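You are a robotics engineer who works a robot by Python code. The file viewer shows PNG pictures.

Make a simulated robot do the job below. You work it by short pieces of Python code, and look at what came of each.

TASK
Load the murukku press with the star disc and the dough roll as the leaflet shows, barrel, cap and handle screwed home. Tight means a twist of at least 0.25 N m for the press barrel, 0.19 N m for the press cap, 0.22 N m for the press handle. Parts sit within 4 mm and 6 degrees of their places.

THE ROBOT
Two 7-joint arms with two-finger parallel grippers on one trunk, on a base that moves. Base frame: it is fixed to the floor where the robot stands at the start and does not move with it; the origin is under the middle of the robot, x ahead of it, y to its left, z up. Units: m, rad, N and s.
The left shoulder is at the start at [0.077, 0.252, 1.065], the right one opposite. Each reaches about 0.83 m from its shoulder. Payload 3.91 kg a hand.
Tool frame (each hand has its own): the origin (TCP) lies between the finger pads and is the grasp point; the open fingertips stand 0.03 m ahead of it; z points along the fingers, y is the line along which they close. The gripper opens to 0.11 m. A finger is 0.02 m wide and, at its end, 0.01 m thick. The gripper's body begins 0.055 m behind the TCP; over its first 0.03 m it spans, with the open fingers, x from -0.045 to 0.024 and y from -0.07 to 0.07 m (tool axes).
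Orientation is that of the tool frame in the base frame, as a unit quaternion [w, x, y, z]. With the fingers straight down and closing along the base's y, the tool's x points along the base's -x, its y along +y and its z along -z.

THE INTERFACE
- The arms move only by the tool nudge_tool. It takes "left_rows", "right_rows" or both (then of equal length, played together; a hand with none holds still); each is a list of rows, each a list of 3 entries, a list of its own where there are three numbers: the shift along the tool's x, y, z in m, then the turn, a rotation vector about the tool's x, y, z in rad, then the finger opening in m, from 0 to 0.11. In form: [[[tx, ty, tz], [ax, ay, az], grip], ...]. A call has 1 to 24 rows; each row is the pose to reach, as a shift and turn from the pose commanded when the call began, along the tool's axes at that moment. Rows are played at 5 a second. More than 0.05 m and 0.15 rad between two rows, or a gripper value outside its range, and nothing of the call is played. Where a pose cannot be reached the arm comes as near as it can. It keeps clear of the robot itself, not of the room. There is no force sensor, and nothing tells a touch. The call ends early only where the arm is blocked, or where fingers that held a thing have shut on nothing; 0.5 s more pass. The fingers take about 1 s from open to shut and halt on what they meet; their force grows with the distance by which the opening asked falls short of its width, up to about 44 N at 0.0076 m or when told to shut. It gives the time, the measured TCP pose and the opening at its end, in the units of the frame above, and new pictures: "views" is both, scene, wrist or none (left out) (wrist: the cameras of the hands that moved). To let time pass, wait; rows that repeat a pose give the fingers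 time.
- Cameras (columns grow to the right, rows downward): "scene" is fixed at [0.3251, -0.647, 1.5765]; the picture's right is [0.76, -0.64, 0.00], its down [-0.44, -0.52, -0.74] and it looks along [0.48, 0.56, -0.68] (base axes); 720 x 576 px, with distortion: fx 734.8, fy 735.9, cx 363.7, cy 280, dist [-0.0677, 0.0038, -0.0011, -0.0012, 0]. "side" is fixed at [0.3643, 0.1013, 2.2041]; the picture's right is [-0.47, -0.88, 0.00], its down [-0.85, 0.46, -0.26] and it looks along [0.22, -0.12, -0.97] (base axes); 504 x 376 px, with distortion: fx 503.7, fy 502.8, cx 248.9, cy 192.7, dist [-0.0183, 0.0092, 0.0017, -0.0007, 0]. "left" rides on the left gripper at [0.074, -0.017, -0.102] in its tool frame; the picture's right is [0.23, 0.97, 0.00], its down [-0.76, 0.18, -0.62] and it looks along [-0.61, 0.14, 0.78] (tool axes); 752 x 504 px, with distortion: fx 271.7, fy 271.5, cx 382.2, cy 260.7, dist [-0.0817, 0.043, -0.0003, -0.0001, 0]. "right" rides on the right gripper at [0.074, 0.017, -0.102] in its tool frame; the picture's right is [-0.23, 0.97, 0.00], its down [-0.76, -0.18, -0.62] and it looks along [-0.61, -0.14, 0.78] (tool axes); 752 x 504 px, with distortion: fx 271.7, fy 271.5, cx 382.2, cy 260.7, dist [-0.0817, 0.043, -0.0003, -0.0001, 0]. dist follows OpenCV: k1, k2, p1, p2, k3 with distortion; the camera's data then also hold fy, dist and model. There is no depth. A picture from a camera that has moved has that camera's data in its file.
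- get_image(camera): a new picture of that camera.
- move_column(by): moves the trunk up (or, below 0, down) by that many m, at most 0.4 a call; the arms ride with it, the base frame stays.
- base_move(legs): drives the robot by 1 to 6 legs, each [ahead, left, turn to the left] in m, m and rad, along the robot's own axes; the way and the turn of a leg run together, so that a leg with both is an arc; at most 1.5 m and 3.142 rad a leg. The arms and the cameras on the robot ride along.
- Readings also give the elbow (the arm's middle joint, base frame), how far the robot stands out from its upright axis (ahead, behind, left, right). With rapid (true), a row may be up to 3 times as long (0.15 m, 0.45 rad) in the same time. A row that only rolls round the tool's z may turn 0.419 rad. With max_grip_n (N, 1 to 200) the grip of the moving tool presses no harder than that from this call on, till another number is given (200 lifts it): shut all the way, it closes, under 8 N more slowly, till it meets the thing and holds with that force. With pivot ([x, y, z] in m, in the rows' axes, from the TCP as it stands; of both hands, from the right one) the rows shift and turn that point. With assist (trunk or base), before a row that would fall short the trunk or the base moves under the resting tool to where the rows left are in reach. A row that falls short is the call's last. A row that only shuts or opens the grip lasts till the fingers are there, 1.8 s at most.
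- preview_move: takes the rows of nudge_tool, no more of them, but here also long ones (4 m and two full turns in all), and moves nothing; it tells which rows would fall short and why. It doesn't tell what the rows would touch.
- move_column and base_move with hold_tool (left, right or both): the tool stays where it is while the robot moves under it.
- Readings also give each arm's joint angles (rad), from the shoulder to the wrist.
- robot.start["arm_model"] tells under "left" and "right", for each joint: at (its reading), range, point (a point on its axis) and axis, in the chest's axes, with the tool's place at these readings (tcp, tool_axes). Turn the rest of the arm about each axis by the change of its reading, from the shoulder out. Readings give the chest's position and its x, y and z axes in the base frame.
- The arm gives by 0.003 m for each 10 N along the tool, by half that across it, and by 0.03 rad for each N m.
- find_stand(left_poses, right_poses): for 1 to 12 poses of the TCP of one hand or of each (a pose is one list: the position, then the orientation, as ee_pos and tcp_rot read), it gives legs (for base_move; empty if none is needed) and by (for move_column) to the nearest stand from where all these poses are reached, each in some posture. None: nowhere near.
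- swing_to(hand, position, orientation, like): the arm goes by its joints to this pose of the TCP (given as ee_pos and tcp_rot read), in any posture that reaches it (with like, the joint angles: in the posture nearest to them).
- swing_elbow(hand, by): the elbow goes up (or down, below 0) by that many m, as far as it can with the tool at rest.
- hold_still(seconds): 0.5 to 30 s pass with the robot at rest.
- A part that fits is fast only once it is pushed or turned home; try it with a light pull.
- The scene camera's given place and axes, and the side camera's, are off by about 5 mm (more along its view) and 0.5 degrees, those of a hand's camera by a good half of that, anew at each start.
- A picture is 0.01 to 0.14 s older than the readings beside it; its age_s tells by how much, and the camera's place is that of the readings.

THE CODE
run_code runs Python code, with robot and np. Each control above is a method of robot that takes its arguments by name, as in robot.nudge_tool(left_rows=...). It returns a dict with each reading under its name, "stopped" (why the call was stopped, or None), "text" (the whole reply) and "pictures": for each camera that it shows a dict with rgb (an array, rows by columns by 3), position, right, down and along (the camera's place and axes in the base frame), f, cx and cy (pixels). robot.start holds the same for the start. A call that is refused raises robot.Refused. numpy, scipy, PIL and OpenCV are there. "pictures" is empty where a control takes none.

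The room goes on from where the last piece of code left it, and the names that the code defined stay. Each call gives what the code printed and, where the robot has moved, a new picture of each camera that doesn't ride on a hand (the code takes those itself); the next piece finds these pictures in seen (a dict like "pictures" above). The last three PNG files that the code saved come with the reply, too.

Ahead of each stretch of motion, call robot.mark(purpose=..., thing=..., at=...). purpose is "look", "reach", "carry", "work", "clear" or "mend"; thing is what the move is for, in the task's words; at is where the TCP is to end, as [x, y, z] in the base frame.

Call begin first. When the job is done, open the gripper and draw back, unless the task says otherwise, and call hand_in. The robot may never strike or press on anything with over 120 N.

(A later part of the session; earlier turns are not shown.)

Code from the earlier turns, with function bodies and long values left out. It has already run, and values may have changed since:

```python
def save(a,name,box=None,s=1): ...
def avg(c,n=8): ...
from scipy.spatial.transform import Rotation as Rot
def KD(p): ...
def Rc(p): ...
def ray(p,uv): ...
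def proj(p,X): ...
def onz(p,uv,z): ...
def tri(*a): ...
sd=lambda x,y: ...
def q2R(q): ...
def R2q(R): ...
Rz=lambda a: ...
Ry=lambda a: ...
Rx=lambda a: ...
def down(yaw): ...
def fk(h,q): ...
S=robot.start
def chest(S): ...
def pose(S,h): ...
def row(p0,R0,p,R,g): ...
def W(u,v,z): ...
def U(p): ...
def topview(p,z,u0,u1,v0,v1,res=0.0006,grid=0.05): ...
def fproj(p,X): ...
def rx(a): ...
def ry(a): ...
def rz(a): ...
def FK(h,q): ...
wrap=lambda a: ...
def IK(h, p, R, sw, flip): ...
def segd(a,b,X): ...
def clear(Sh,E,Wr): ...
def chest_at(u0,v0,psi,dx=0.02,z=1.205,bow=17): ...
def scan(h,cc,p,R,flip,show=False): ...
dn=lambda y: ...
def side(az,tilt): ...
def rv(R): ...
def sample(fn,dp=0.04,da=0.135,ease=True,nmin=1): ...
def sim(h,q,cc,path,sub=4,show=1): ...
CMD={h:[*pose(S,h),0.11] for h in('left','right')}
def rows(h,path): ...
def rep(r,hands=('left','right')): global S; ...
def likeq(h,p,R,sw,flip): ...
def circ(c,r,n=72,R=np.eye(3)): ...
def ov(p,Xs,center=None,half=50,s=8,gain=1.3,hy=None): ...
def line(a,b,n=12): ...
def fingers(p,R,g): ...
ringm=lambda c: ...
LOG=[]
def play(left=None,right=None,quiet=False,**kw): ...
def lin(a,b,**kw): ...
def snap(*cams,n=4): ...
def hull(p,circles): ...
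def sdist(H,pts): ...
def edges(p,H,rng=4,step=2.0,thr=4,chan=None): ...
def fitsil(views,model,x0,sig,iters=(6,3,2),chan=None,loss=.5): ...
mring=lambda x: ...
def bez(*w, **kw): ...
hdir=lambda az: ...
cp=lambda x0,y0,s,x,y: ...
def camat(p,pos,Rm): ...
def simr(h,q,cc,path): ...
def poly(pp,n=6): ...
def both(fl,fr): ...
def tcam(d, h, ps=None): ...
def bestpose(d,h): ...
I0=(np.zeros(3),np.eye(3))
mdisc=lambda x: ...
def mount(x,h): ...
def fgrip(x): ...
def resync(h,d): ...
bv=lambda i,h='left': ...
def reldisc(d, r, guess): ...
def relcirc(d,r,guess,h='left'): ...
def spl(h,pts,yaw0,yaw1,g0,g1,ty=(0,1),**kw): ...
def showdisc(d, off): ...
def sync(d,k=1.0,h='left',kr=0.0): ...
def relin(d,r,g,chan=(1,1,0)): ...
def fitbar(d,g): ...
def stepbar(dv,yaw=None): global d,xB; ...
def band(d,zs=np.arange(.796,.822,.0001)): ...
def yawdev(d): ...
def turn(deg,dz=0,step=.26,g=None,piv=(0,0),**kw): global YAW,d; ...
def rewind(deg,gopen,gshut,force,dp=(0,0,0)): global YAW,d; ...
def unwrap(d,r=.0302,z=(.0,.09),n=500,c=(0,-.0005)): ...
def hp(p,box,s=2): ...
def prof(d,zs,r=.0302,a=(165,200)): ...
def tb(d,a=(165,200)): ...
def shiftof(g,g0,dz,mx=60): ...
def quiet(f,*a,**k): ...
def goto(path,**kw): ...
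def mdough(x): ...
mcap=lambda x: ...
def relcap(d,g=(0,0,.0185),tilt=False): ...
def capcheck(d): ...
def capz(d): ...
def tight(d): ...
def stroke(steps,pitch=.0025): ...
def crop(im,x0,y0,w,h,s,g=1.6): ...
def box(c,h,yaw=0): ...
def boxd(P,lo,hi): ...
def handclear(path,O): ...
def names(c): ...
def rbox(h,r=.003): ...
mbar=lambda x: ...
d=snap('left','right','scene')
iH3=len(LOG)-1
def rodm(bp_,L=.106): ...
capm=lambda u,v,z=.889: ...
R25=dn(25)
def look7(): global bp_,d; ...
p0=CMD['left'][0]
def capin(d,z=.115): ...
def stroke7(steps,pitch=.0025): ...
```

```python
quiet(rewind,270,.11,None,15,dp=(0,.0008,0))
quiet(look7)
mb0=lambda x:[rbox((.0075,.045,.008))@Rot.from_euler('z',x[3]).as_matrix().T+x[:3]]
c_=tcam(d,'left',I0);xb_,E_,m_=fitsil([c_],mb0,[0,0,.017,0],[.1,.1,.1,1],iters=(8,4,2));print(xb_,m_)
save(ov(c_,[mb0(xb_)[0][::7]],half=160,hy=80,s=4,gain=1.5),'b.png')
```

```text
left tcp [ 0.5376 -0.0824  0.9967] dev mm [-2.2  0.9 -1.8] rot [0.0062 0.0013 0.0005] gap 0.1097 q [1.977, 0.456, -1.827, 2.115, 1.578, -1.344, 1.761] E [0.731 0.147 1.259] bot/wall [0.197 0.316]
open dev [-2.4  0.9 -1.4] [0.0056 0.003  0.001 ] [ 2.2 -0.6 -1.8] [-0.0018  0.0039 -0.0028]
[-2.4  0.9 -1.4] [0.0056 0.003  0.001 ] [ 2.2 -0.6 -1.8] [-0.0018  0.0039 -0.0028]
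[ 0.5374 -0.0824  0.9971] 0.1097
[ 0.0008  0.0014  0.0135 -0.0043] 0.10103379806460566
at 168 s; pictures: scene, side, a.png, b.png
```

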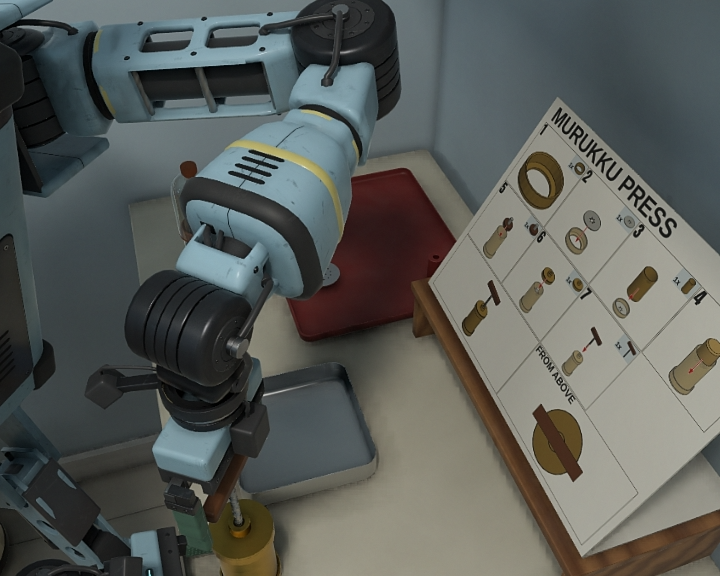

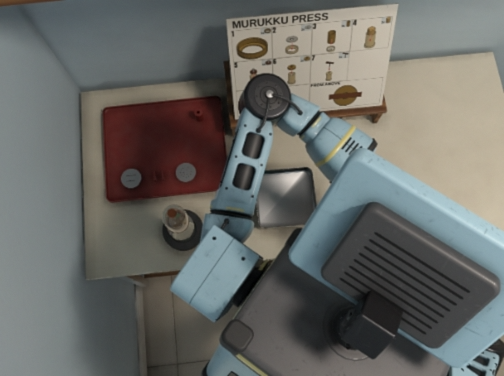

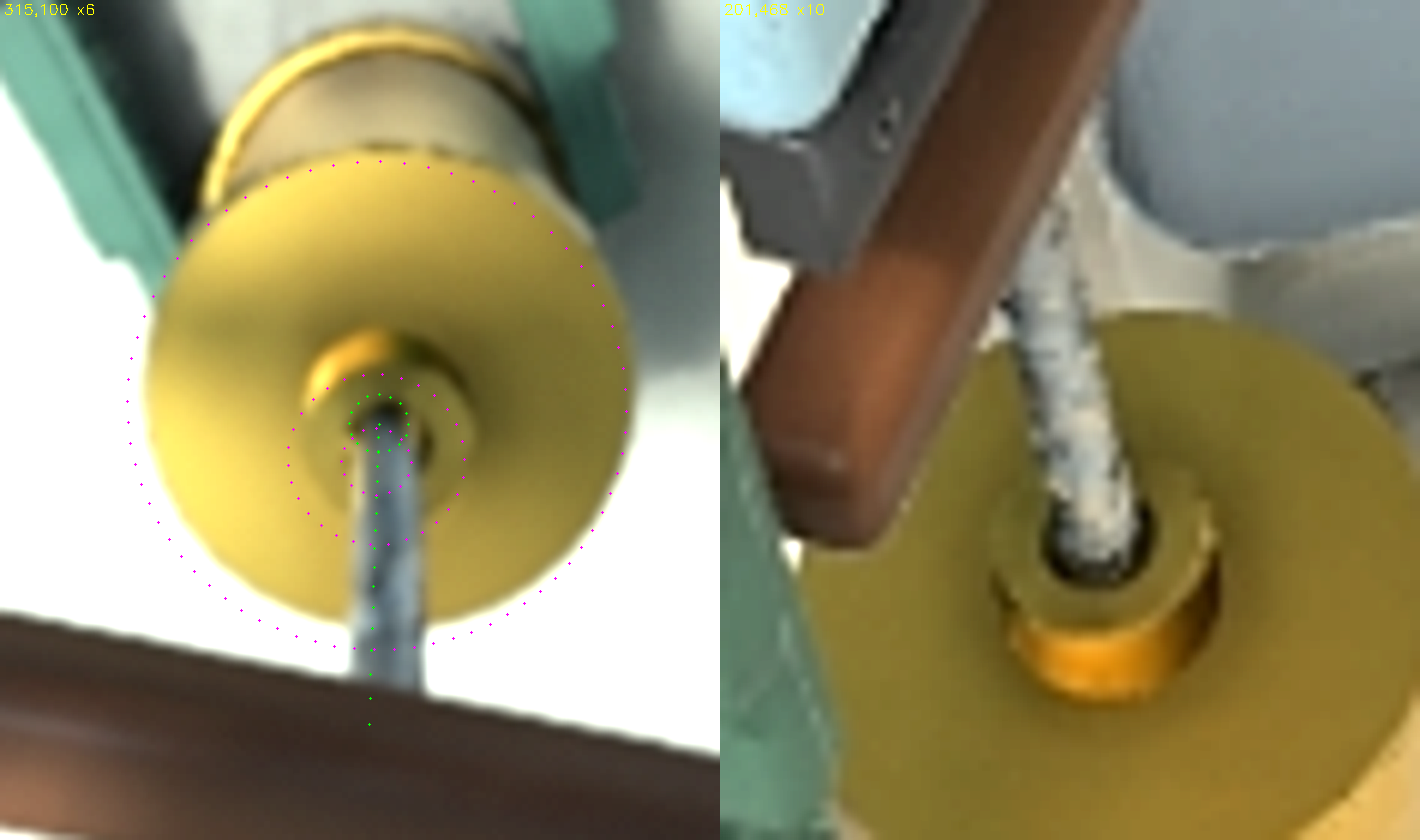

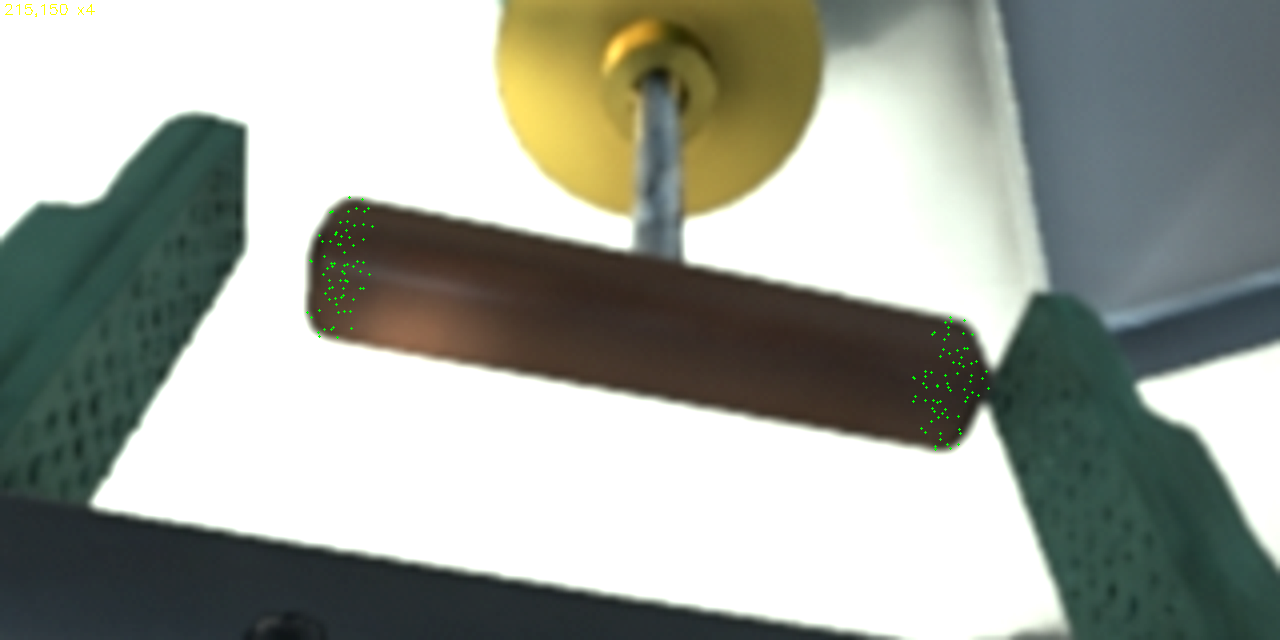

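```python
p0,R0_,_=CMD['left'];p1=p0+R0_@np.array([.0005,.0009,0])
quiet(play,left=[(p1,R0_,.1),(p1,R0_,.07)],max_grip_n=18)
d=snap('left','right');print(*yawdev(d),S['left_finger_gap'])
def barin(d):
    x,E,m=fitsil([tcam(d,'left',I0)],mb0,[0,0,.0135,0],[.1,.001,.001,1],iters=(8,4,2));return (x[:3]*1000).round(1),np.degrees(x[3]).round(1),round(m,2)
def stroke7(steps,pitch=.004):
    for s in steps:
        quiet(turn,s,-pitch*s/360);y=yawdev(d);bi=barin(d);print('  gap',S['left_finger_gap'],'J7',S['left_joint angles'][6],bi)
        if tight(d) or y[3][2]<-.010 or abs(bi[1])>2.5: print('TIGHT');return True
    return False
print(barin(d))
tt=stroke7([45,45,45,45,45,45])
quiet(look7)
```

```text
left tcp [ 0.5378 -0.0812  0.9993] dev mm [-2.1  1.1  0.8] rot [ 0.0018 -0.0022  0.0014] gap 0.089 q [1.981, 0.459, -1.826, 2.122, 1.576, -1.346, 1.765] E [0.731 0.147 1.262] bot/wall [0.197 0.316]
snap 95 left cam in read [ 0.0738 -0.017  -0.1039] in cmd [ 0.0763 -0.0177 -0.1046] in fk [ 0.0734 -0.0178 -0.1043]
snap 95 right cam in read [ 0.0739  0.017  -0.1056] in cmd [ 0.0733  0.0173 -0.1023] in fk [ 0.0748  0.0173 -0.105 ]
[-2.4  1.6  1. ] [ 0.0032 -0.0008  0.0004] [ 1.8 -0.4 -1.2] [-0.0011  0.0009 -0.0021] 0.089
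(array([ 0.9, -0.5, 13.8]), np.float64(-0.2), 0.14)
left tcp [ 0.5386 -0.0818  0.9994] dev mm [-1.3  0.5  1.4] rot [ 0.007  -0.0039 -0.0077] gap 0.0889 q [1.988, 0.456, -1.834, 2.117, 1.581, -1.342, 0.969] E [0.731 0.143 1.262] bot/wall [0.197 0.316]
yaw -80.0 dev [-1.3  1.1  0.5] [ 0.0086 -0.0032 -0.0066] [ 2.1 -0.4 -1.3] [ 0.0028  0.0013 -0.0015] z 0.9985
  gap 0.0889 J7 0.969 (array([ 0.7, -0.1, 14.2]), np.float64(-0.3), 0.11)
left tcp [ 0.5387 -0.082   0.9989] dev mm [-1.2  0.3  1.4] rot [ 0.0062 -0.0078 -0.0019] gap 0.0889 q [1.979, 0.456, -1.827, 2.117, 1.573, -1.349, 0.188] E [0.732 0.147 1.258] bot/wall [0.197 0.316]
yaw -125.0 dev [-1.2  0.6  0.7] [ 0.0069 -0.0072 -0.0029] [ 2.  -0.4 -1.2] [ 0.0031 -0.0003 -0.0031] z 0.9982
  gap 0.0889 J7 0.188 (array([ 0.8,  0.1, 13.9]), np.float64(-0.2), 0.18)
left tcp [ 0.5381 -0.0819  0.9977] dev mm [-1.8  0.4  0.7] rot [ 0.0003 -0.0082 -0.0088] gap 0.0889 q [1.976, 0.456, -1.826, 2.122, 1.566, -1.349, -0.593] E [0.73  0.147 1.255] bot/wall [0.197 0.316]
yaw -170.0 dev [-2.2  1.4  0.3] [ 0.0027 -0.0094 -0.0077] [ 1.7 -0.4 -1.6] [ 0.0013 -0.0028 -0.0015] z 0.9973
  gap 0.0889 J7 -0.593 (array([ 1.3, -0.4, 12.9]), np.float64(-0.4), 0.29)
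left tcp [ 0.5381 -0.0821  0.9967] dev mm [-1.8  0.1  0.2] rot [-0.0024 -0.0037 -0.003 ] gap 0.0889 q [1.974, 0.459, -1.822, 2.119, 1.567, -1.347, -1.382] E [0.732 0.148 1.256] bot/wall [0.197 0.317]
yaw -215.0 dev [-1.2  0.3  0.2] [-0.0005 -0.0052 -0.0041] [ 2.  -1.  -1.4] [-0.0004  0.001  -0.0035] z 0.9967
  gap 0.0889 J7 -1.382 (array([ 1.2, -0.5, 13.2]), np.float64(-0.1), 0.28)
left tcp [ 0.5376 -0.0822  0.9962] dev mm [-2.3  0.   0.2] rot [-0.001  -0.0017 -0.0061] gap 0.0889 q [1.986, 0.456, -1.84, 2.119, 1.573, -1.332, -2.171] E [0.732 0.146 1.26 ] bot/wall [0.199 0.317]
yaw -260.0 dev [-1.7  0.4  0.3] [-0.0005 -0.0031 -0.0067] [ 1.9 -0.7 -1.4] [-0.0004  0.0011 -0.0019] z 0.9963
  gap 0.0889 J7 -2.171 (array([ 0.8, -0.8, 14. ]), np.float64(-0.2), 0.2)
left tcp [ 0.5373 -0.0814  0.9961] dev mm [-2.6  0.9  0.6] rot [ 0.0022 -0.0059 -0.0038] gap 0.0889 q [1.984, 0.454, -1.834, 2.121, 1.571, -1.337, -2.946] E [0.732 0.147 1.262] bot/wall [0.198 0.317]
yaw -305.0 dev [-2.5 -0.1  0.9] [ 0.     -0.0038 -0.0031] [ 1.9 -0.8 -1.3] [-0.0009 -0.0008 -0.0011] z 0.9964
  gap 0.0889 J7 -2.946 (array([ 0.9,  0.8, 13.7]), np.float64(-0.2), 0.11)
[-2.5 -0.1  0.9] [ 0.     -0.0038 -0.0031] [ 1.9 -0.8 -1.3] [-0.0009 -0.0008 -0.0011]
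[ 0.5375 -0.0824  0.9964] 0.0889
at 177 s; pictures: scene, side, a.png
```

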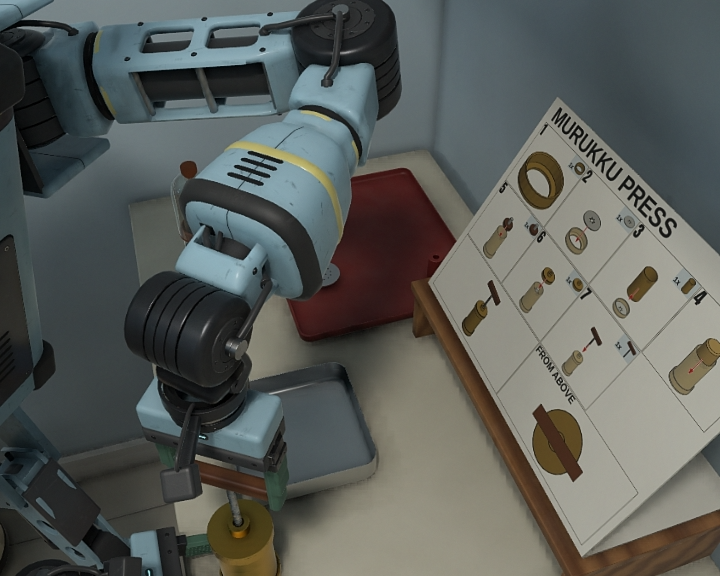

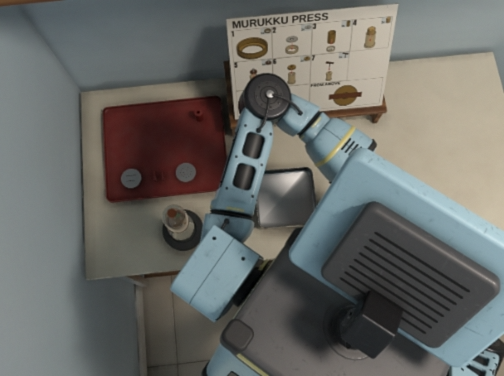

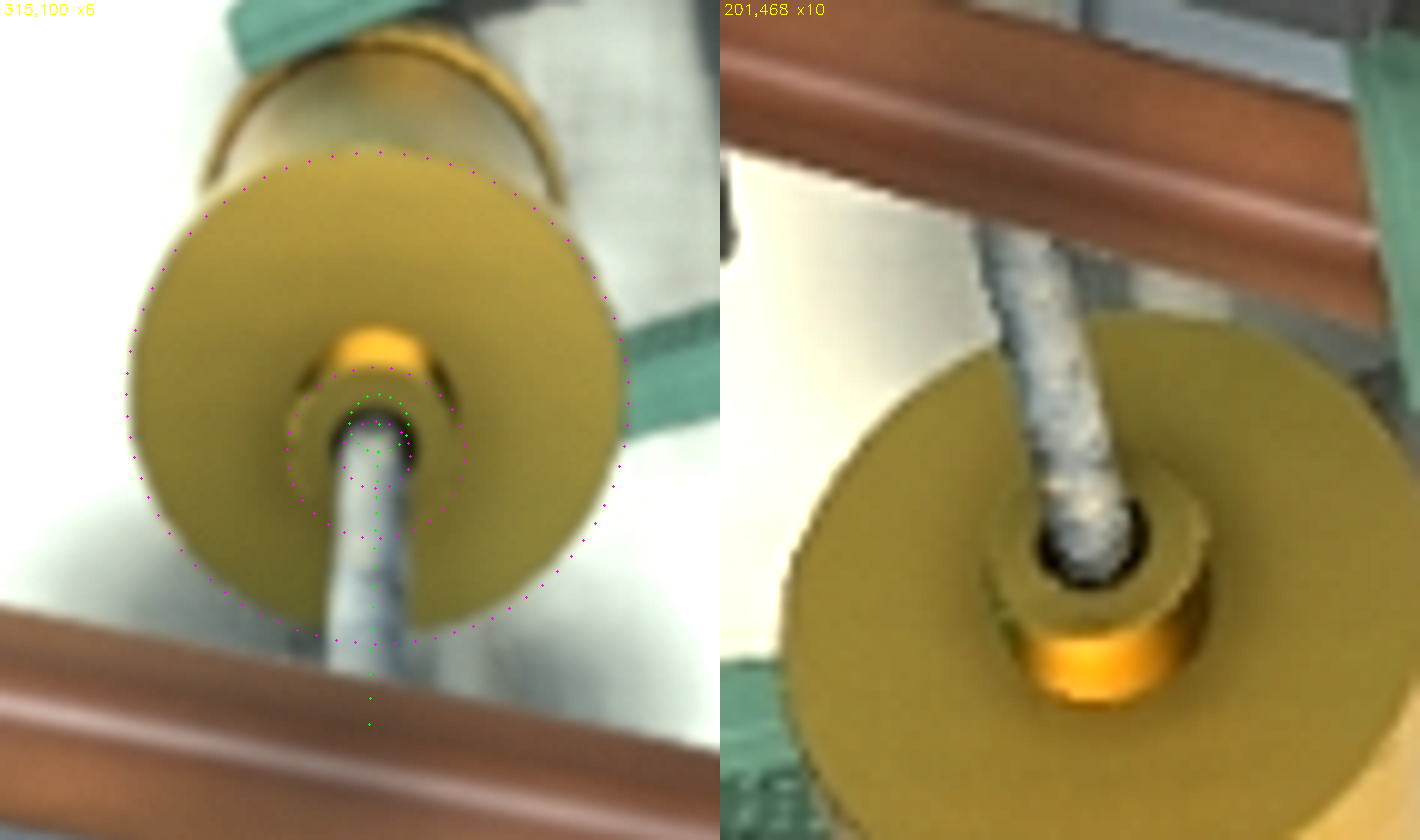

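```python
quiet(rewind,270,.11,0.,28)
print(S['left_finger_gap'])
def barin(d):
    s=np.pi/2*(d['S']['left_finger_gap']<.05)
    x,E,m=fitsil([tcam(d,'left',I0)],mb0,[0,0,.0135,s],[.1,.001,.001,1],iters=(8,4,2));return (x[:3]*1000).round(1),np.degrees(x[3]-s).round(1),round(m,2)
print(barin(d))
tt=stroke7([75,35,20,20,30,45,45])
quiet(look7)
```

```text
left tcp [ 0.5379 -0.0814  0.9959] dev mm [-2.   0.8  0.4] rot [ 0.002  -0.0002  0.0049] gap 0.1102 q [1.965, 0.457, -1.82, 2.117, 1.566, -1.351, 1.766] E [0.731 0.146 1.254] bot/wall [0.197 0.318]
open dev [-2.8  0.5  0.3] [0.004  0.0017 0.0023] [ 2.  -1.2 -1.7] [-0.0014  0.004  -0.0021]
left tcp [ 0.5379 -0.0809  0.9958] dev mm [-2.   1.4  0.3] rot [ 0.0037 -0.0024 -0.004 ] gap 0.015 q [1.972, 0.454, -1.834, 2.115, 1.567, -1.339, 1.761] E [0.731 0.146 1.258] bot/wall [0.198 0.317]
shut dev [-2.7  0.4 -0.3] [ 0.0048 -0.0008 -0.0037] [ 2.2 -1.2 -1.4] [-0.0001  0.0004 -0.0028]
0.015
(array([ 1.3, -0.3, 12.5]), np.float64(-0.2), 0.26)
left tcp [ 0.5364 -0.0812  0.9938] dev mm [-3.5  1.1 -0.9] rot [ 0.0057 -0.0056 -0.0079] gap 0.015 q [1.97, 0.45, -1.838, 2.114, 1.564, -1.339, 0.45] E [0.732 0.146 1.258] bot/wall [0.199 0.317]
yaw -110.0 dev [-2.9  0.9 -0.4] [ 0.0082 -0.0048 -0.0082] [ 2.4 -1.3 -1.5] [ 0.0017  0.0003 -0.004 ] z 0.9943
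  gap 0.015 J7 0.45 (array([ 1.3, -0.5, 12.3]), np.float64(-0.2), 0.28)
left tcp [ 0.5385 -0.0809  0.9944] dev mm [-1.4  1.4  0.1] rot [ 0.0046 -0.0043 -0.0022] gap 0.015 q [1.974, 0.456, -1.841, 2.115, 1.562, -1.333, -0.159] E [0.729 0.144 1.258] bot/wall [0.198 0.317]
yaw -145.0 dev [-0.6  1.  -0.2] [ 0.0045 -0.0057 -0.0027] [ 2.5 -0.9 -1.2] [-0.0009  0.0029 -0.002 ] z 0.9941
  gap 0.015 J7 -0.159 (array([ 1.1, -0.3, 12.7]), np.float64(-0.3), 0.27)
left tcp [ 0.5382 -0.081   0.9942] dev mm [-1.8  1.3  0.1] rot [ 0.0025 -0.0076  0.0003] gap 0.015 q [1.965, 0.454, -1.833, 2.117, 1.557, -1.344, -0.501] E [0.731 0.146 1.257] bot/wall [0.198 0.317]
yaw -165.0 dev [-1.8  1.2 -0.5] [ 0.0045 -0.0085 -0.0003] [ 2.3 -0.9 -1.5] [-0.0003  0.0016 -0.002 ] z 0.9935
  gap 0.015 J7 -0.501 (array([ 1.1, -0.3, 12.6]), np.float64(-0.3), 0.22)
left tcp [ 0.5387 -0.0812  0.9939] dev mm [-1.2  1.   0.1] rot [ 0.0029 -0.0056 -0.0006] gap 0.015 q [1.976, 0.456, -1.841, 2.117, 1.562, -1.333, -0.855] E [0.732 0.146 1.256] bot/wall [0.198 0.318]
yaw -185.0 dev [-0.9  0.4 -0.2] [ 0.0027 -0.0065 -0.0012] [ 1.9 -0.8 -1.5] [ 0.0004  0.0036 -0.0019] z 0.9937
  gap 0.015 J7 -0.855 (array([ 1.1, -0.2, 12.6]), np.float64(-0.4), 0.28)
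left tcp [ 0.5378 -0.0833  0.9933] dev mm [-2.1 -1.  -0.2] rot [ 0.0031 -0.0084 -0.0058] gap 0.015 q [1.974, 0.449, -1.841, 2.112, 1.564, -1.335, -1.382] E [0.734 0.141 1.258] bot/wall [0.199 0.318]
yaw -215.0 dev [-2.3 -1.2 -0.5] [ 0.0043 -0.0086 -0.0065] [ 2.5 -1.2 -1.3] [ 0.0033 -0.0001 -0.0033] z 0.993
  gap 0.015 J7 -1.382 (array([ 1.3, -0.3, 12.1]), np.float64(-0.1), 0.28)
left tcp [ 0.5391 -0.0816  0.9921] dev mm [-0.8  0.7 -0.9] rot [ 0.0025 -0.0037 -0.0033] gap 0.015 q [1.972, 0.454, -1.838, 2.117, 1.56, -1.335, -2.164] E [0.732 0.147 1.256] bot/wall [0.198 0.318]
yaw -260.0 dev [-1.6  0.4 -0.8] [ 0.0016 -0.0046 -0.004 ] [ 1.6 -1.1 -1.6] [ 0.0012  0.0037 -0.0015] z 0.9922
  gap 0.015 J7 -2.164 (array([ 1. , -0.1, 13.6]), np.float64(-0.2), 0.34)
left tcp [ 0.5393 -0.0815  0.9916] dev mm [-0.6  0.8 -0.9] rot [ 0.0012 -0.0016 -0.0057] gap 0.015 q [1.969, 0.454, -1.845, 2.114, 1.557, -1.328, -2.953] E [0.729 0.146 1.259] bot/wall [0.198 0.317]
yaw -305.0 dev [-0.9 -0.2 -0.8] [-0.0007 -0.0023 -0.005 ] [ 2.8 -1.3 -1.3] [-0.0002  0.003  -0.0023] z 0.9917
  gap 0.015 J7 -2.953 (array([ 1. , -0.1, 13.8]), np.float64(0.1), 0.19)
[-0.9 -0.2 -0.8] [-0.0007 -0.0023 -0.005 ] [ 2.8 -1.3 -1.3] [-0.0002  0.003  -0.0023]
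[ 0.539  -0.0825  0.9917] 0.015
at 192 s; pictures: scene, side, a.png
```

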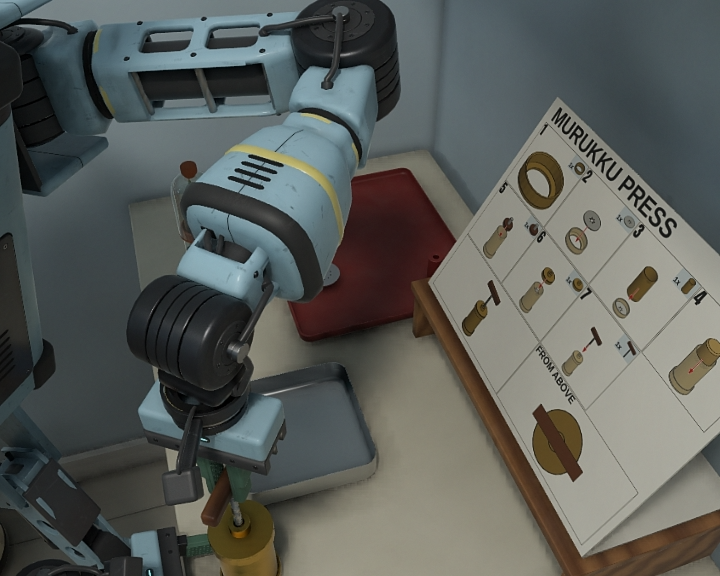

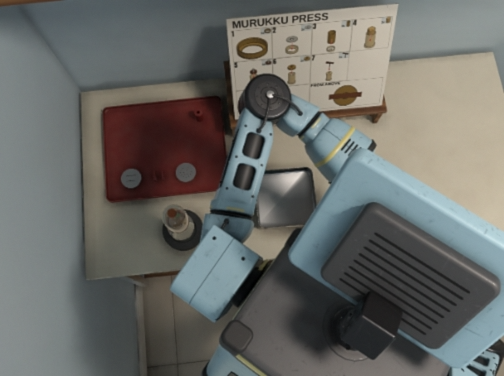

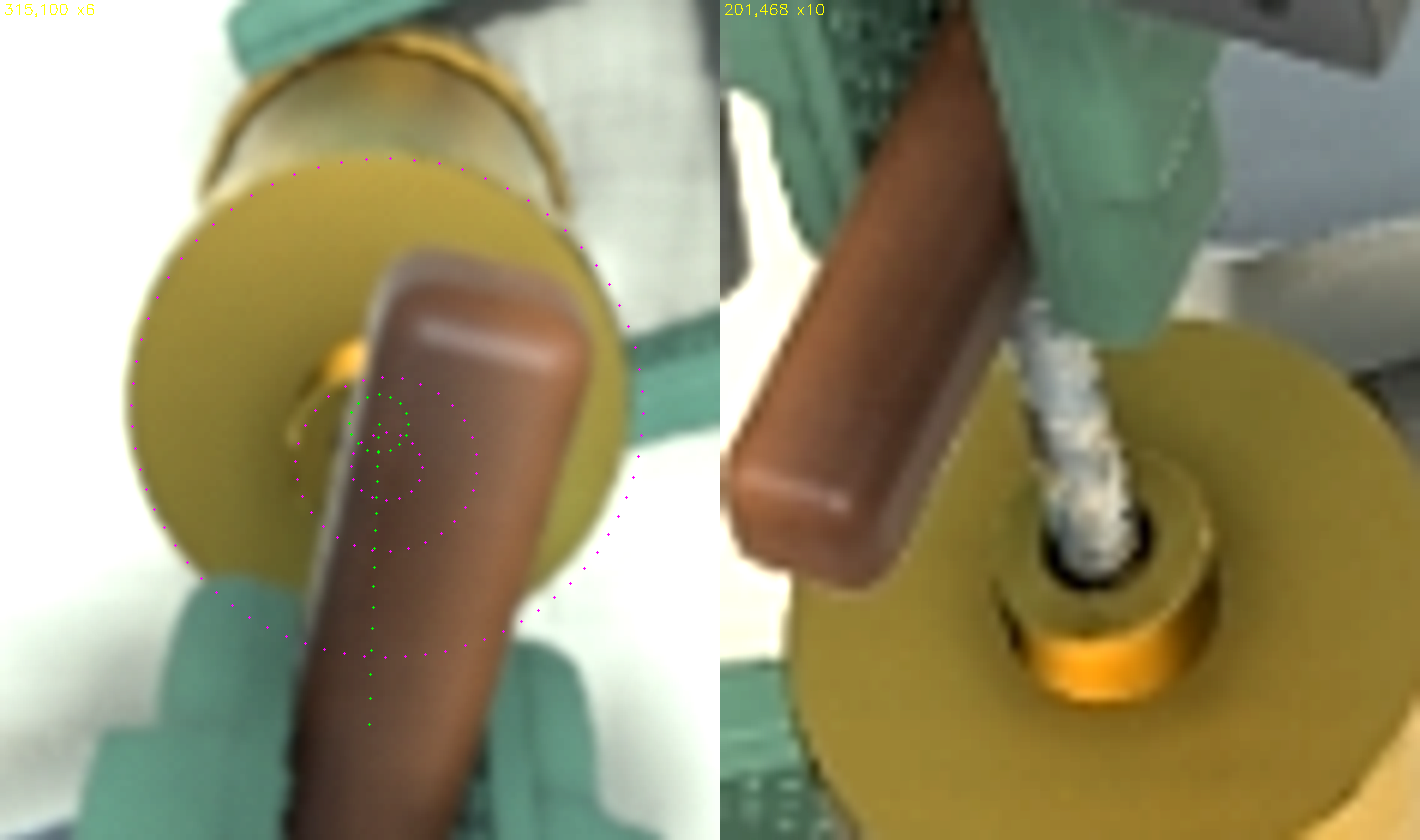

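```python
quiet(rewind,270,.11,.075,18)
print(S['left_finger_gap'],barin(d))
tt=stroke7([45,45,45,45,40,20,30],pitch=.0043)
quiet(look7)
```

```text
left tcp [ 0.5381 -0.0827  0.9918] dev mm [-1.8 -0.4 -0.7] rot [0.0042 0.0015 0.0014] gap 0.1099 q [1.963, 0.456, -1.831, 2.115, 1.559, -1.34, 1.763] E [0.731 0.145 1.255] bot/wall [0.196 0.317]
open dev [-2.1 -0.5 -1.2] [ 0.0046  0.0028 -0.0008] [ 1.9 -0.2 -1.6] [-0.0007  0.0065 -0.0008]
left tcp [ 0.5384 -0.0825  0.9918] dev mm [-1.5 -0.2 -0.7] rot [ 0.0037 -0.0024  0.0014] gap 0.0894 q [1.963, 0.456, -1.831, 2.115, 1.559, -1.342, 1.765] E [0.731 0.145 1.255] bot/wall [0.196 0.317]
shut dev [-1.8 -0.3 -1.2] [0.0052 0.0007 0.0001] [ 1.8 -0.9 -1.7] [ 0.0006  0.0023 -0.0022]
0.0894 (array([ 1. , -0.4, 12.9]), np.float64(0.2), 0.11)
left tcp [ 0.538  -0.0826  0.9914] dev mm [-1.9 -0.3 -0.6] rot [ 0.0033 -0.0064 -0.0005] gap 0.0894 q [1.957, 0.454, -1.827, 2.115, 1.548, -1.347, 0.983] E [0.733 0.145 1.251] bot/wall [0.196 0.317]
yaw -80.0 dev [-2.2 -0.1 -0.8] [ 0.0031 -0.0055 -0.0006] [ 1.9 -0.8 -1.5] [ 0.0012  0.0009 -0.0034] z 0.9912
  gap 0.0894 J7 0.983 (array([ 1.3,  0.1, 12.5]), np.float64(0.1), 0.11)
left tcp [ 0.5368 -0.0816  0.9904] dev mm [-3.1  0.7 -1. ] rot [ 0.0015 -0.0116 -0.0082] gap 0.089 q [1.976, 0.449, -1.845, 2.122, 1.553, -1.333, 0.201] E [0.73  0.145 1.256] bot/wall [0.197 0.317]
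yaw -125.0 dev [-3.4  1.2 -0.5] [ 0.0032 -0.0104 -0.0067] [ 1.5 -1.3 -1.3] [-0.0009 -0.0028 -0.0018] z 0.991
  gap 0.089 J7 0.201 (array([ 1.4, -0. , 12.3]), np.float64(0.1), 0.15)
left tcp [ 0.5371 -0.0811  0.9911] dev mm [-2.8  1.2  0.2] rot [ 0.0016 -0.0058 -0.0006] gap 0.089 q [1.963, 0.456, -1.84, 2.119, 1.55, -1.335, -0.586] E [0.734 0.147 1.254] bot/wall [0.196 0.317]
yaw -170.0 dev [-2.4  1.4 -0.7] [ 0.003  -0.0062 -0.    ] [ 1.9 -0.4 -1.4] [-0.001   0.0003 -0.002 ] z 0.9902
  gap 0.089 J7 -0.586 (array([ 1.6, -0.3, 12. ]), np.float64(0.1), 0.19)
left tcp [ 0.5387 -0.0832  0.9905] dev mm [-1.2 -0.9  0.1] rot [ 0.0031 -0.0084 -0.0013] gap 0.089 q [1.969, 0.447, -1.852, 2.11, 1.553, -1.325, -1.377] E [0.73  0.142 1.254] bot/wall [0.199 0.317]
yaw -215.0 dev [-1.7 -1.  -0.7] [ 0.0028 -0.0088 -0.0023] [ 2.2 -1.7 -1.4] [ 0.0001 -0.0004 -0.0034] z 0.9896
  gap 0.089 J7 -1.377 (array([ 1.2, -0.5, 12.6]), np.float64(0.3), 0.22)
left tcp [ 0.5383 -0.0828  0.99  ] dev mm [-1.6 -0.5  0.1] rot [ 0.0054 -0.0072  0.0016] gap 0.089 q [1.967, 0.447, -1.852, 2.112, 1.552, -1.328, -2.072] E [0.73  0.142 1.254] bot/wall [0.199 0.317]
yaw -255.0 dev [-2.4 -0.3 -0.4] [ 0.0043 -0.0086 -0.0006] [ 1.9 -1.6 -1.5] [-0.0008 -0.0005 -0.0018] z 0.9894
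  gap 0.089 J7 -2.072 (array([ 1.4, -0.5, 12.5]), np.float64(0.1), 0.21)
left tcp [ 0.5382 -0.0826  0.989 ] dev mm [-1.7 -0.4 -0.6] rot [ 0.0036 -0.0052 -0.0002] gap 0.089 q [1.96, 0.449, -1.845, 2.112, 1.546, -1.335, -2.419] E [0.73  0.144 1.252] bot/wall [0.199 0.317]
yaw -275.0 dev [-2.2 -0.6 -0.7] [ 0.0026 -0.0086 -0.0001] [ 1.8 -1.4 -1.4] [-0.0002  0.     -0.0023] z 0.989
  gap 0.089 J7 -2.419 (array([ 1.5, -0.6, 12.2]), np.float64(0.0), 0.18)
left tcp [ 0.5382 -0.0825  0.9885] dev mm [-1.7 -0.2 -0.8] rot [ 0.0037 -0.0047 -0.0019] gap 0.089 q [1.965, 0.45, -1.848, 2.112, 1.552, -1.328, -2.948] E [0.729 0.145 1.256] bot/wall [0.198 0.317]
yaw -305.0 dev [-1.7 -0.3 -0.7] [ 0.002  -0.0041 -0.0019] [ 2.4 -1.2 -1.1] [ 0.0006  0.0041 -0.0027] z 0.9886
  gap 0.089 J7 -2.948 (array([ 1.3, -0.6, 12.5]), np.float64(0.2), 0.11)
[-1.7 -0.3 -0.7] [ 0.002  -0.0041 -0.0019] [ 2.4 -1.2 -1.1] [ 0.0006  0.0041 -0.0027]
[ 0.5383 -0.0825  0.9886] 0.089
at 205 s; pictures: scene, side, a.png
```

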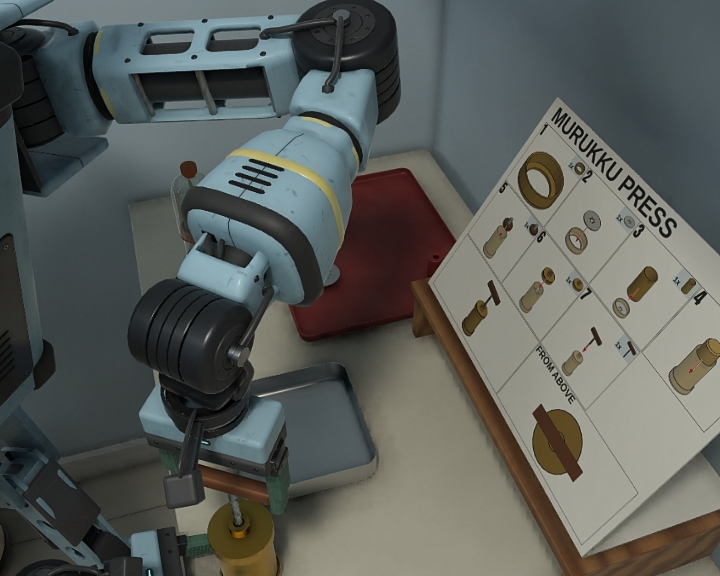

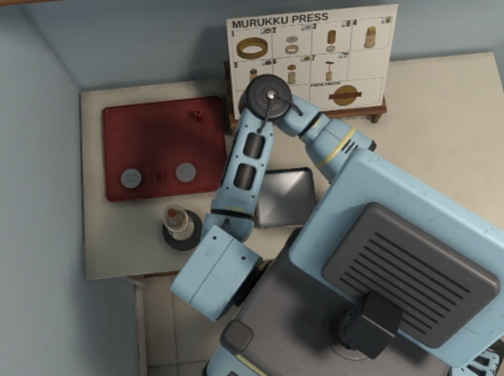

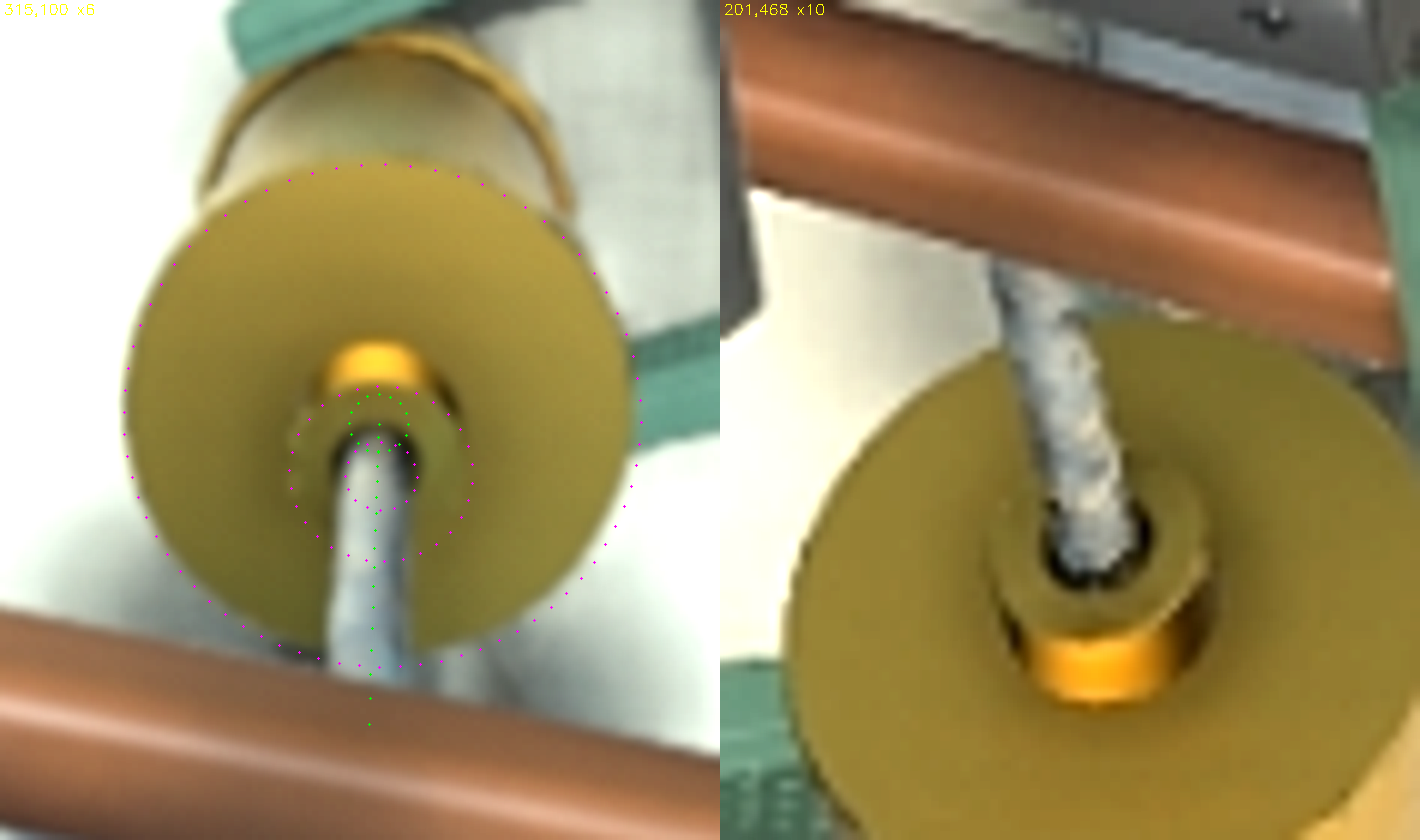

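```python
quiet(rewind,270,.11,0.,28)
print(S['left_finger_gap'],barin(d))
tt=stroke7([50,45,45,45,45,40],pitch=.004)
quiet(look7)
```

```text
left tcp [ 0.5379 -0.0827  0.988 ] dev mm [-2.  -0.5 -1.3] rot [ 0.0035 -0.0044 -0.0013] gap 0.11 q [1.941, 0.456, -1.829, 2.108, 1.541, -1.347, 1.761] E [0.731 0.144 1.249] bot/wall [0.197 0.317]
open dev [-2.3 -0.1 -1.5] [ 0.0047 -0.0021 -0.0009] [ 2.1 -0.9 -1.7] [-0.0014  0.0058 -0.0016]
left tcp [ 0.5387 -0.0826  0.9884] dev mm [-1.2 -0.4 -0.9] rot [ 0.002  -0.0002 -0.0013] gap 0.0152 q [1.941, 0.459, -1.826, 2.11, 1.541, -1.346, 1.759] E [0.734 0.148 1.25 ] bot/wall [0.196 0.317]
shut dev [-1.2 -0.6 -0.9] [ 0.002   0.0007 -0.0016] [ 1.9 -1.2 -1.8] [ 0.0003  0.0041 -0.0027]
0.0152 (array([ 2.3, -0.5, 11.3]), np.float64(0.1), 0.22)
left tcp [ 0.5376 -0.0809  0.9886] dev mm [-2.3  1.3 -0.1] rot [-0.0048 -0.0041 -0.0032] gap 0.0152 q [1.944, 0.461, -1.829, 2.122, 1.532, -1.344, 0.897] E [0.734 0.148 1.25 ] bot/wall [0.197 0.318]
yaw -85.0 dev [-2.9  1.4 -0.6] [-0.0025 -0.0042 -0.0031] [ 1.8 -0.8 -1.2] [-0.006   0.0019 -0.0011] z 0.9881
  gap 0.0152 J7 0.897 (array([-0.6, -0.1, 13.8]), np.float64(0.1), 0.38)
left tcp [ 0.5375 -0.0807  0.987 ] dev mm [-2.4  1.6 -1.2] rot [ 0.0007 -0.0044 -0.0039] gap 0.0152 q [1.955, 0.457, -1.831, 2.119, 1.541, -1.342, 0.108] E [0.734 0.145 1.248] bot/wall [0.196 0.317]
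yaw -130.0 dev [-2.   1.2 -0.3] [ 0.0027 -0.0032 -0.004 ] [ 2.  -0.7 -1.3] [-0.0025  0.0037 -0.0001] z 0.9879
  gap 0.0152 J7 0.108 (array([ 2.1, -0.4, 11.8]), np.float64(0.0), 0.21)
left tcp [ 0.5376 -0.0806  0.9865] dev mm [-2.3  1.7 -1.2] rot [ 0.0029 -0.0034 -0.0021] gap 0.0152 q [1.969, 0.454, -1.85, 2.117, 1.548, -1.326, -0.675] E [0.729 0.142 1.254] bot/wall [0.197 0.317]
yaw -175.0 dev [-1.6  1.6 -0.6] [ 0.0031 -0.0056 -0.0015] [ 2.  -0.8 -1.4] [-0.0022  0.0052 -0.0006] z 0.9871
  gap 0.0152 J7 -0.675 (array([ 2. , -0.4, 11.9]), np.float64(-0.1), 0.23)
left tcp [ 0.5384 -0.082   0.9861] dev mm [-1.5  0.3 -1.1] rot [ 0.0017 -0.0023 -0.0036] gap 0.0152 q [1.962, 0.454, -1.847, 2.117, 1.543, -1.328, -1.463] E [0.733 0.148 1.251] bot/wall [0.197 0.318]
yaw -220.0 dev [-1.1  0.4 -0.9] [ 0.0012 -0.0055 -0.0042] [ 2.1 -0.8 -1.7] [-0.0004  0.0046 -0.002 ] z 0.9863
  gap 0.0152 J7 -1.463 (array([ 2.3, -0.5, 11. ]), np.float64(0.1), 0.2)
left tcp [ 0.538  -0.0819  0.9857] dev mm [-2.   0.4 -1. ] rot [ 0.0009 -0.01   -0.0032] gap 0.0152 q [1.965, 0.452, -1.852, 2.121, 1.539, -1.326, -2.241] E [0.732 0.145 1.252] bot/wall [0.197 0.318]
yaw -265.0 dev [-1.9  0.5 -1.1] [-0.0007 -0.0099 -0.0029] [ 2.2 -0.7 -1.4] [-0.0012  0.0007 -0.0006] z 0.9856
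  gap 0.0152 J7 -2.241 (array([ 2. , -0.1, 12.9]), np.float64(0.2), 0.24)
left tcp [ 0.5392 -0.0824  0.9857] dev mm [-0.7 -0.2 -0.6] rot [ 0.0034 -0.0075 -0.0038] gap 0.0152 q [1.977, 0.445, -1.869, 2.115, 1.55, -1.311, -2.943] E [0.73  0.147 1.258] bot/wall [0.198 0.318]
yaw -305.0 dev [-1.6  0.1 -0.7] [ 0.0023 -0.0067 -0.0037] [ 2.2 -1.  -1.1] [ 0.0002  0.0008 -0.0009] z 0.9856
  gap 0.0152 J7 -2.943 (array([ 2. , -0.1, 13. ]), np.float64(0.2), 0.17)
[-1.6  0.1 -0.7] [ 0.0023 -0.0067 -0.0037] [ 2.2 -1.  -1.1] [ 0.0002  0.0008 -0.0009]
[ 0.5383 -0.0822  0.9856] 0.0152
at 219 s; pictures: scene, side, a.png
```

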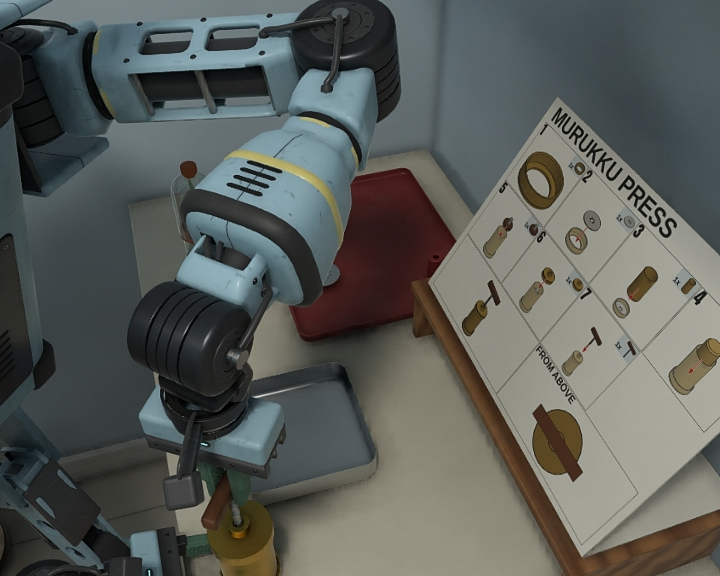

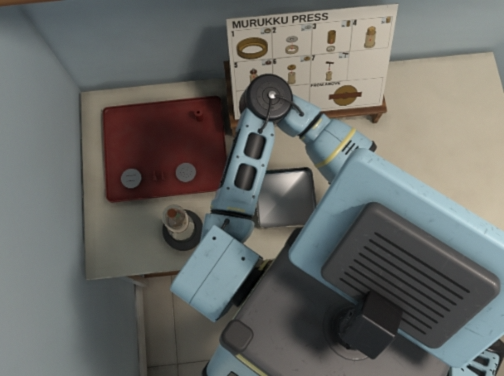

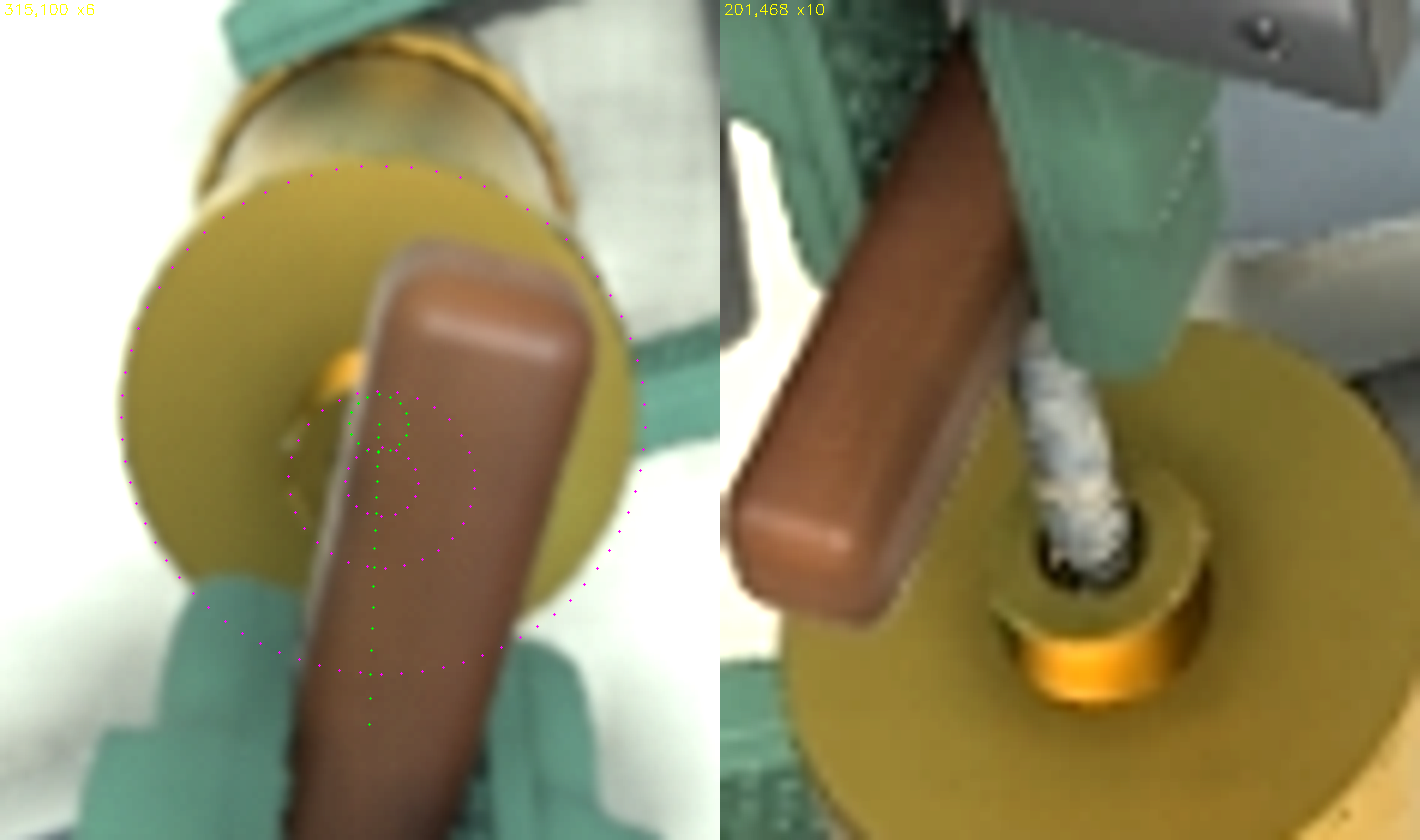

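```python
quiet(rewind,270,.11,.075,20)
print(S['left_finger_gap'],barin(d))
tt=stroke7([30,20,20,20,30,30,30,30,30,30],pitch=.004)
quiet(look7)
```

```text
left tcp [ 0.5389 -0.0813  0.9852] dev mm [-1.   1.  -1.1] rot [ 0.004  -0.0005  0.0032] gap 0.1101 q [1.943, 0.457, -1.826, 2.112, 1.538, -1.349, 1.766] E [0.734 0.147 1.248] bot/wall [0.196 0.318]
open dev [-1.4  0.2 -0.3] [0.0043 0.     0.0021] [ 1.9 -1.8 -1.5] [-0.002   0.0067 -0.002 ]
left tcp [ 0.5389 -0.081   0.9852] dev mm [-1.   1.2 -1.1] rot [ 0.0055 -0.0047 -0.0013] gap 0.0892 q [1.943, 0.457, -1.826, 2.114, 1.536, -1.351, 1.763] E [0.733 0.148 1.245] bot/wall [0.196 0.318]
shut dev [-1.6  0.5 -0.5] [ 0.0049 -0.0031 -0.0038] [ 1.5 -1.  -1.5] [-0.0003  0.0017 -0.0015]
0.0892 (array([ 1.9, -0.5, 12.8]), np.float64(-0.1), 0.11)
left tcp [ 0.5391 -0.0811  0.9849] dev mm [-0.8  1.2 -1. ] rot [ 0.0048 -0.0041 -0.0004] gap 0.0891 q [1.936, 0.456, -1.833, 2.11, 1.532, -1.344, 1.239] E [0.731 0.146 1.248] bot/wall [0.196 0.317]
yaw -65.0 dev [-1.4  0.7 -0.6] [ 0.0045 -0.0027 -0.0016] [ 2.1 -0.8 -1.4] [-0.0009  0.0027 -0.0015] z 0.9853
  gap 0.0891 J7 1.239 (array([ 2. , -0.5, 12.6]), np.float64(-0.2), 0.2)
left tcp [ 0.5383 -0.0813  0.9851] dev mm [-1.6  1.  -0.6] rot [-0.001  -0.0017  0.0012] gap 0.0891 q [1.93, 0.463, -1.827, 2.112, 1.527, -1.346, 0.89] E [0.732 0.148 1.243] bot/wall [0.196 0.317]
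yaw -85.0 dev [-1.1  1.1 -0.7] [ 0.0013 -0.0003  0.0005] [ 2.4 -1.2 -1.6] [-0.0037  0.0067 -0.0072] z 0.985
  gap 0.0891 J7 0.89 (array([ 2.3, -0.5, 12.1]), np.float64(-0.2), 0.12)
left tcp [ 0.5381 -0.0816  0.985 ] dev mm [-1.8  0.7 -0.5] rot [ 0.0045 -0.004   0.0068] gap 0.0891 q [1.944, 0.457, -1.838, 2.11, 1.536, -1.337, 0.55] E [0.733 0.148 1.246] bot/wall [0.196 0.318]
yaw -105.0 dev [-0.9  0.5 -0.5] [ 0.005  -0.0026  0.0084] [ 2.1 -1.2 -1.4] [-0.002   0.0071 -0.0127] z 0.985
  gap 0.0891 J7 0.55 (array([ 2. , -0.7, 12.5]), np.float64(-0.2), 0.11)
TIGHT
[-0.9  0.5 -0.5] [ 0.005  -0.0026  0.0084] [ 2.1 -1.2 -1.4] [-0.002   0.0071 -0.0127]
[ 0.539  -0.0818  0.985 ] 0.0891
at 227 s; pictures: scene, side, a.png
```

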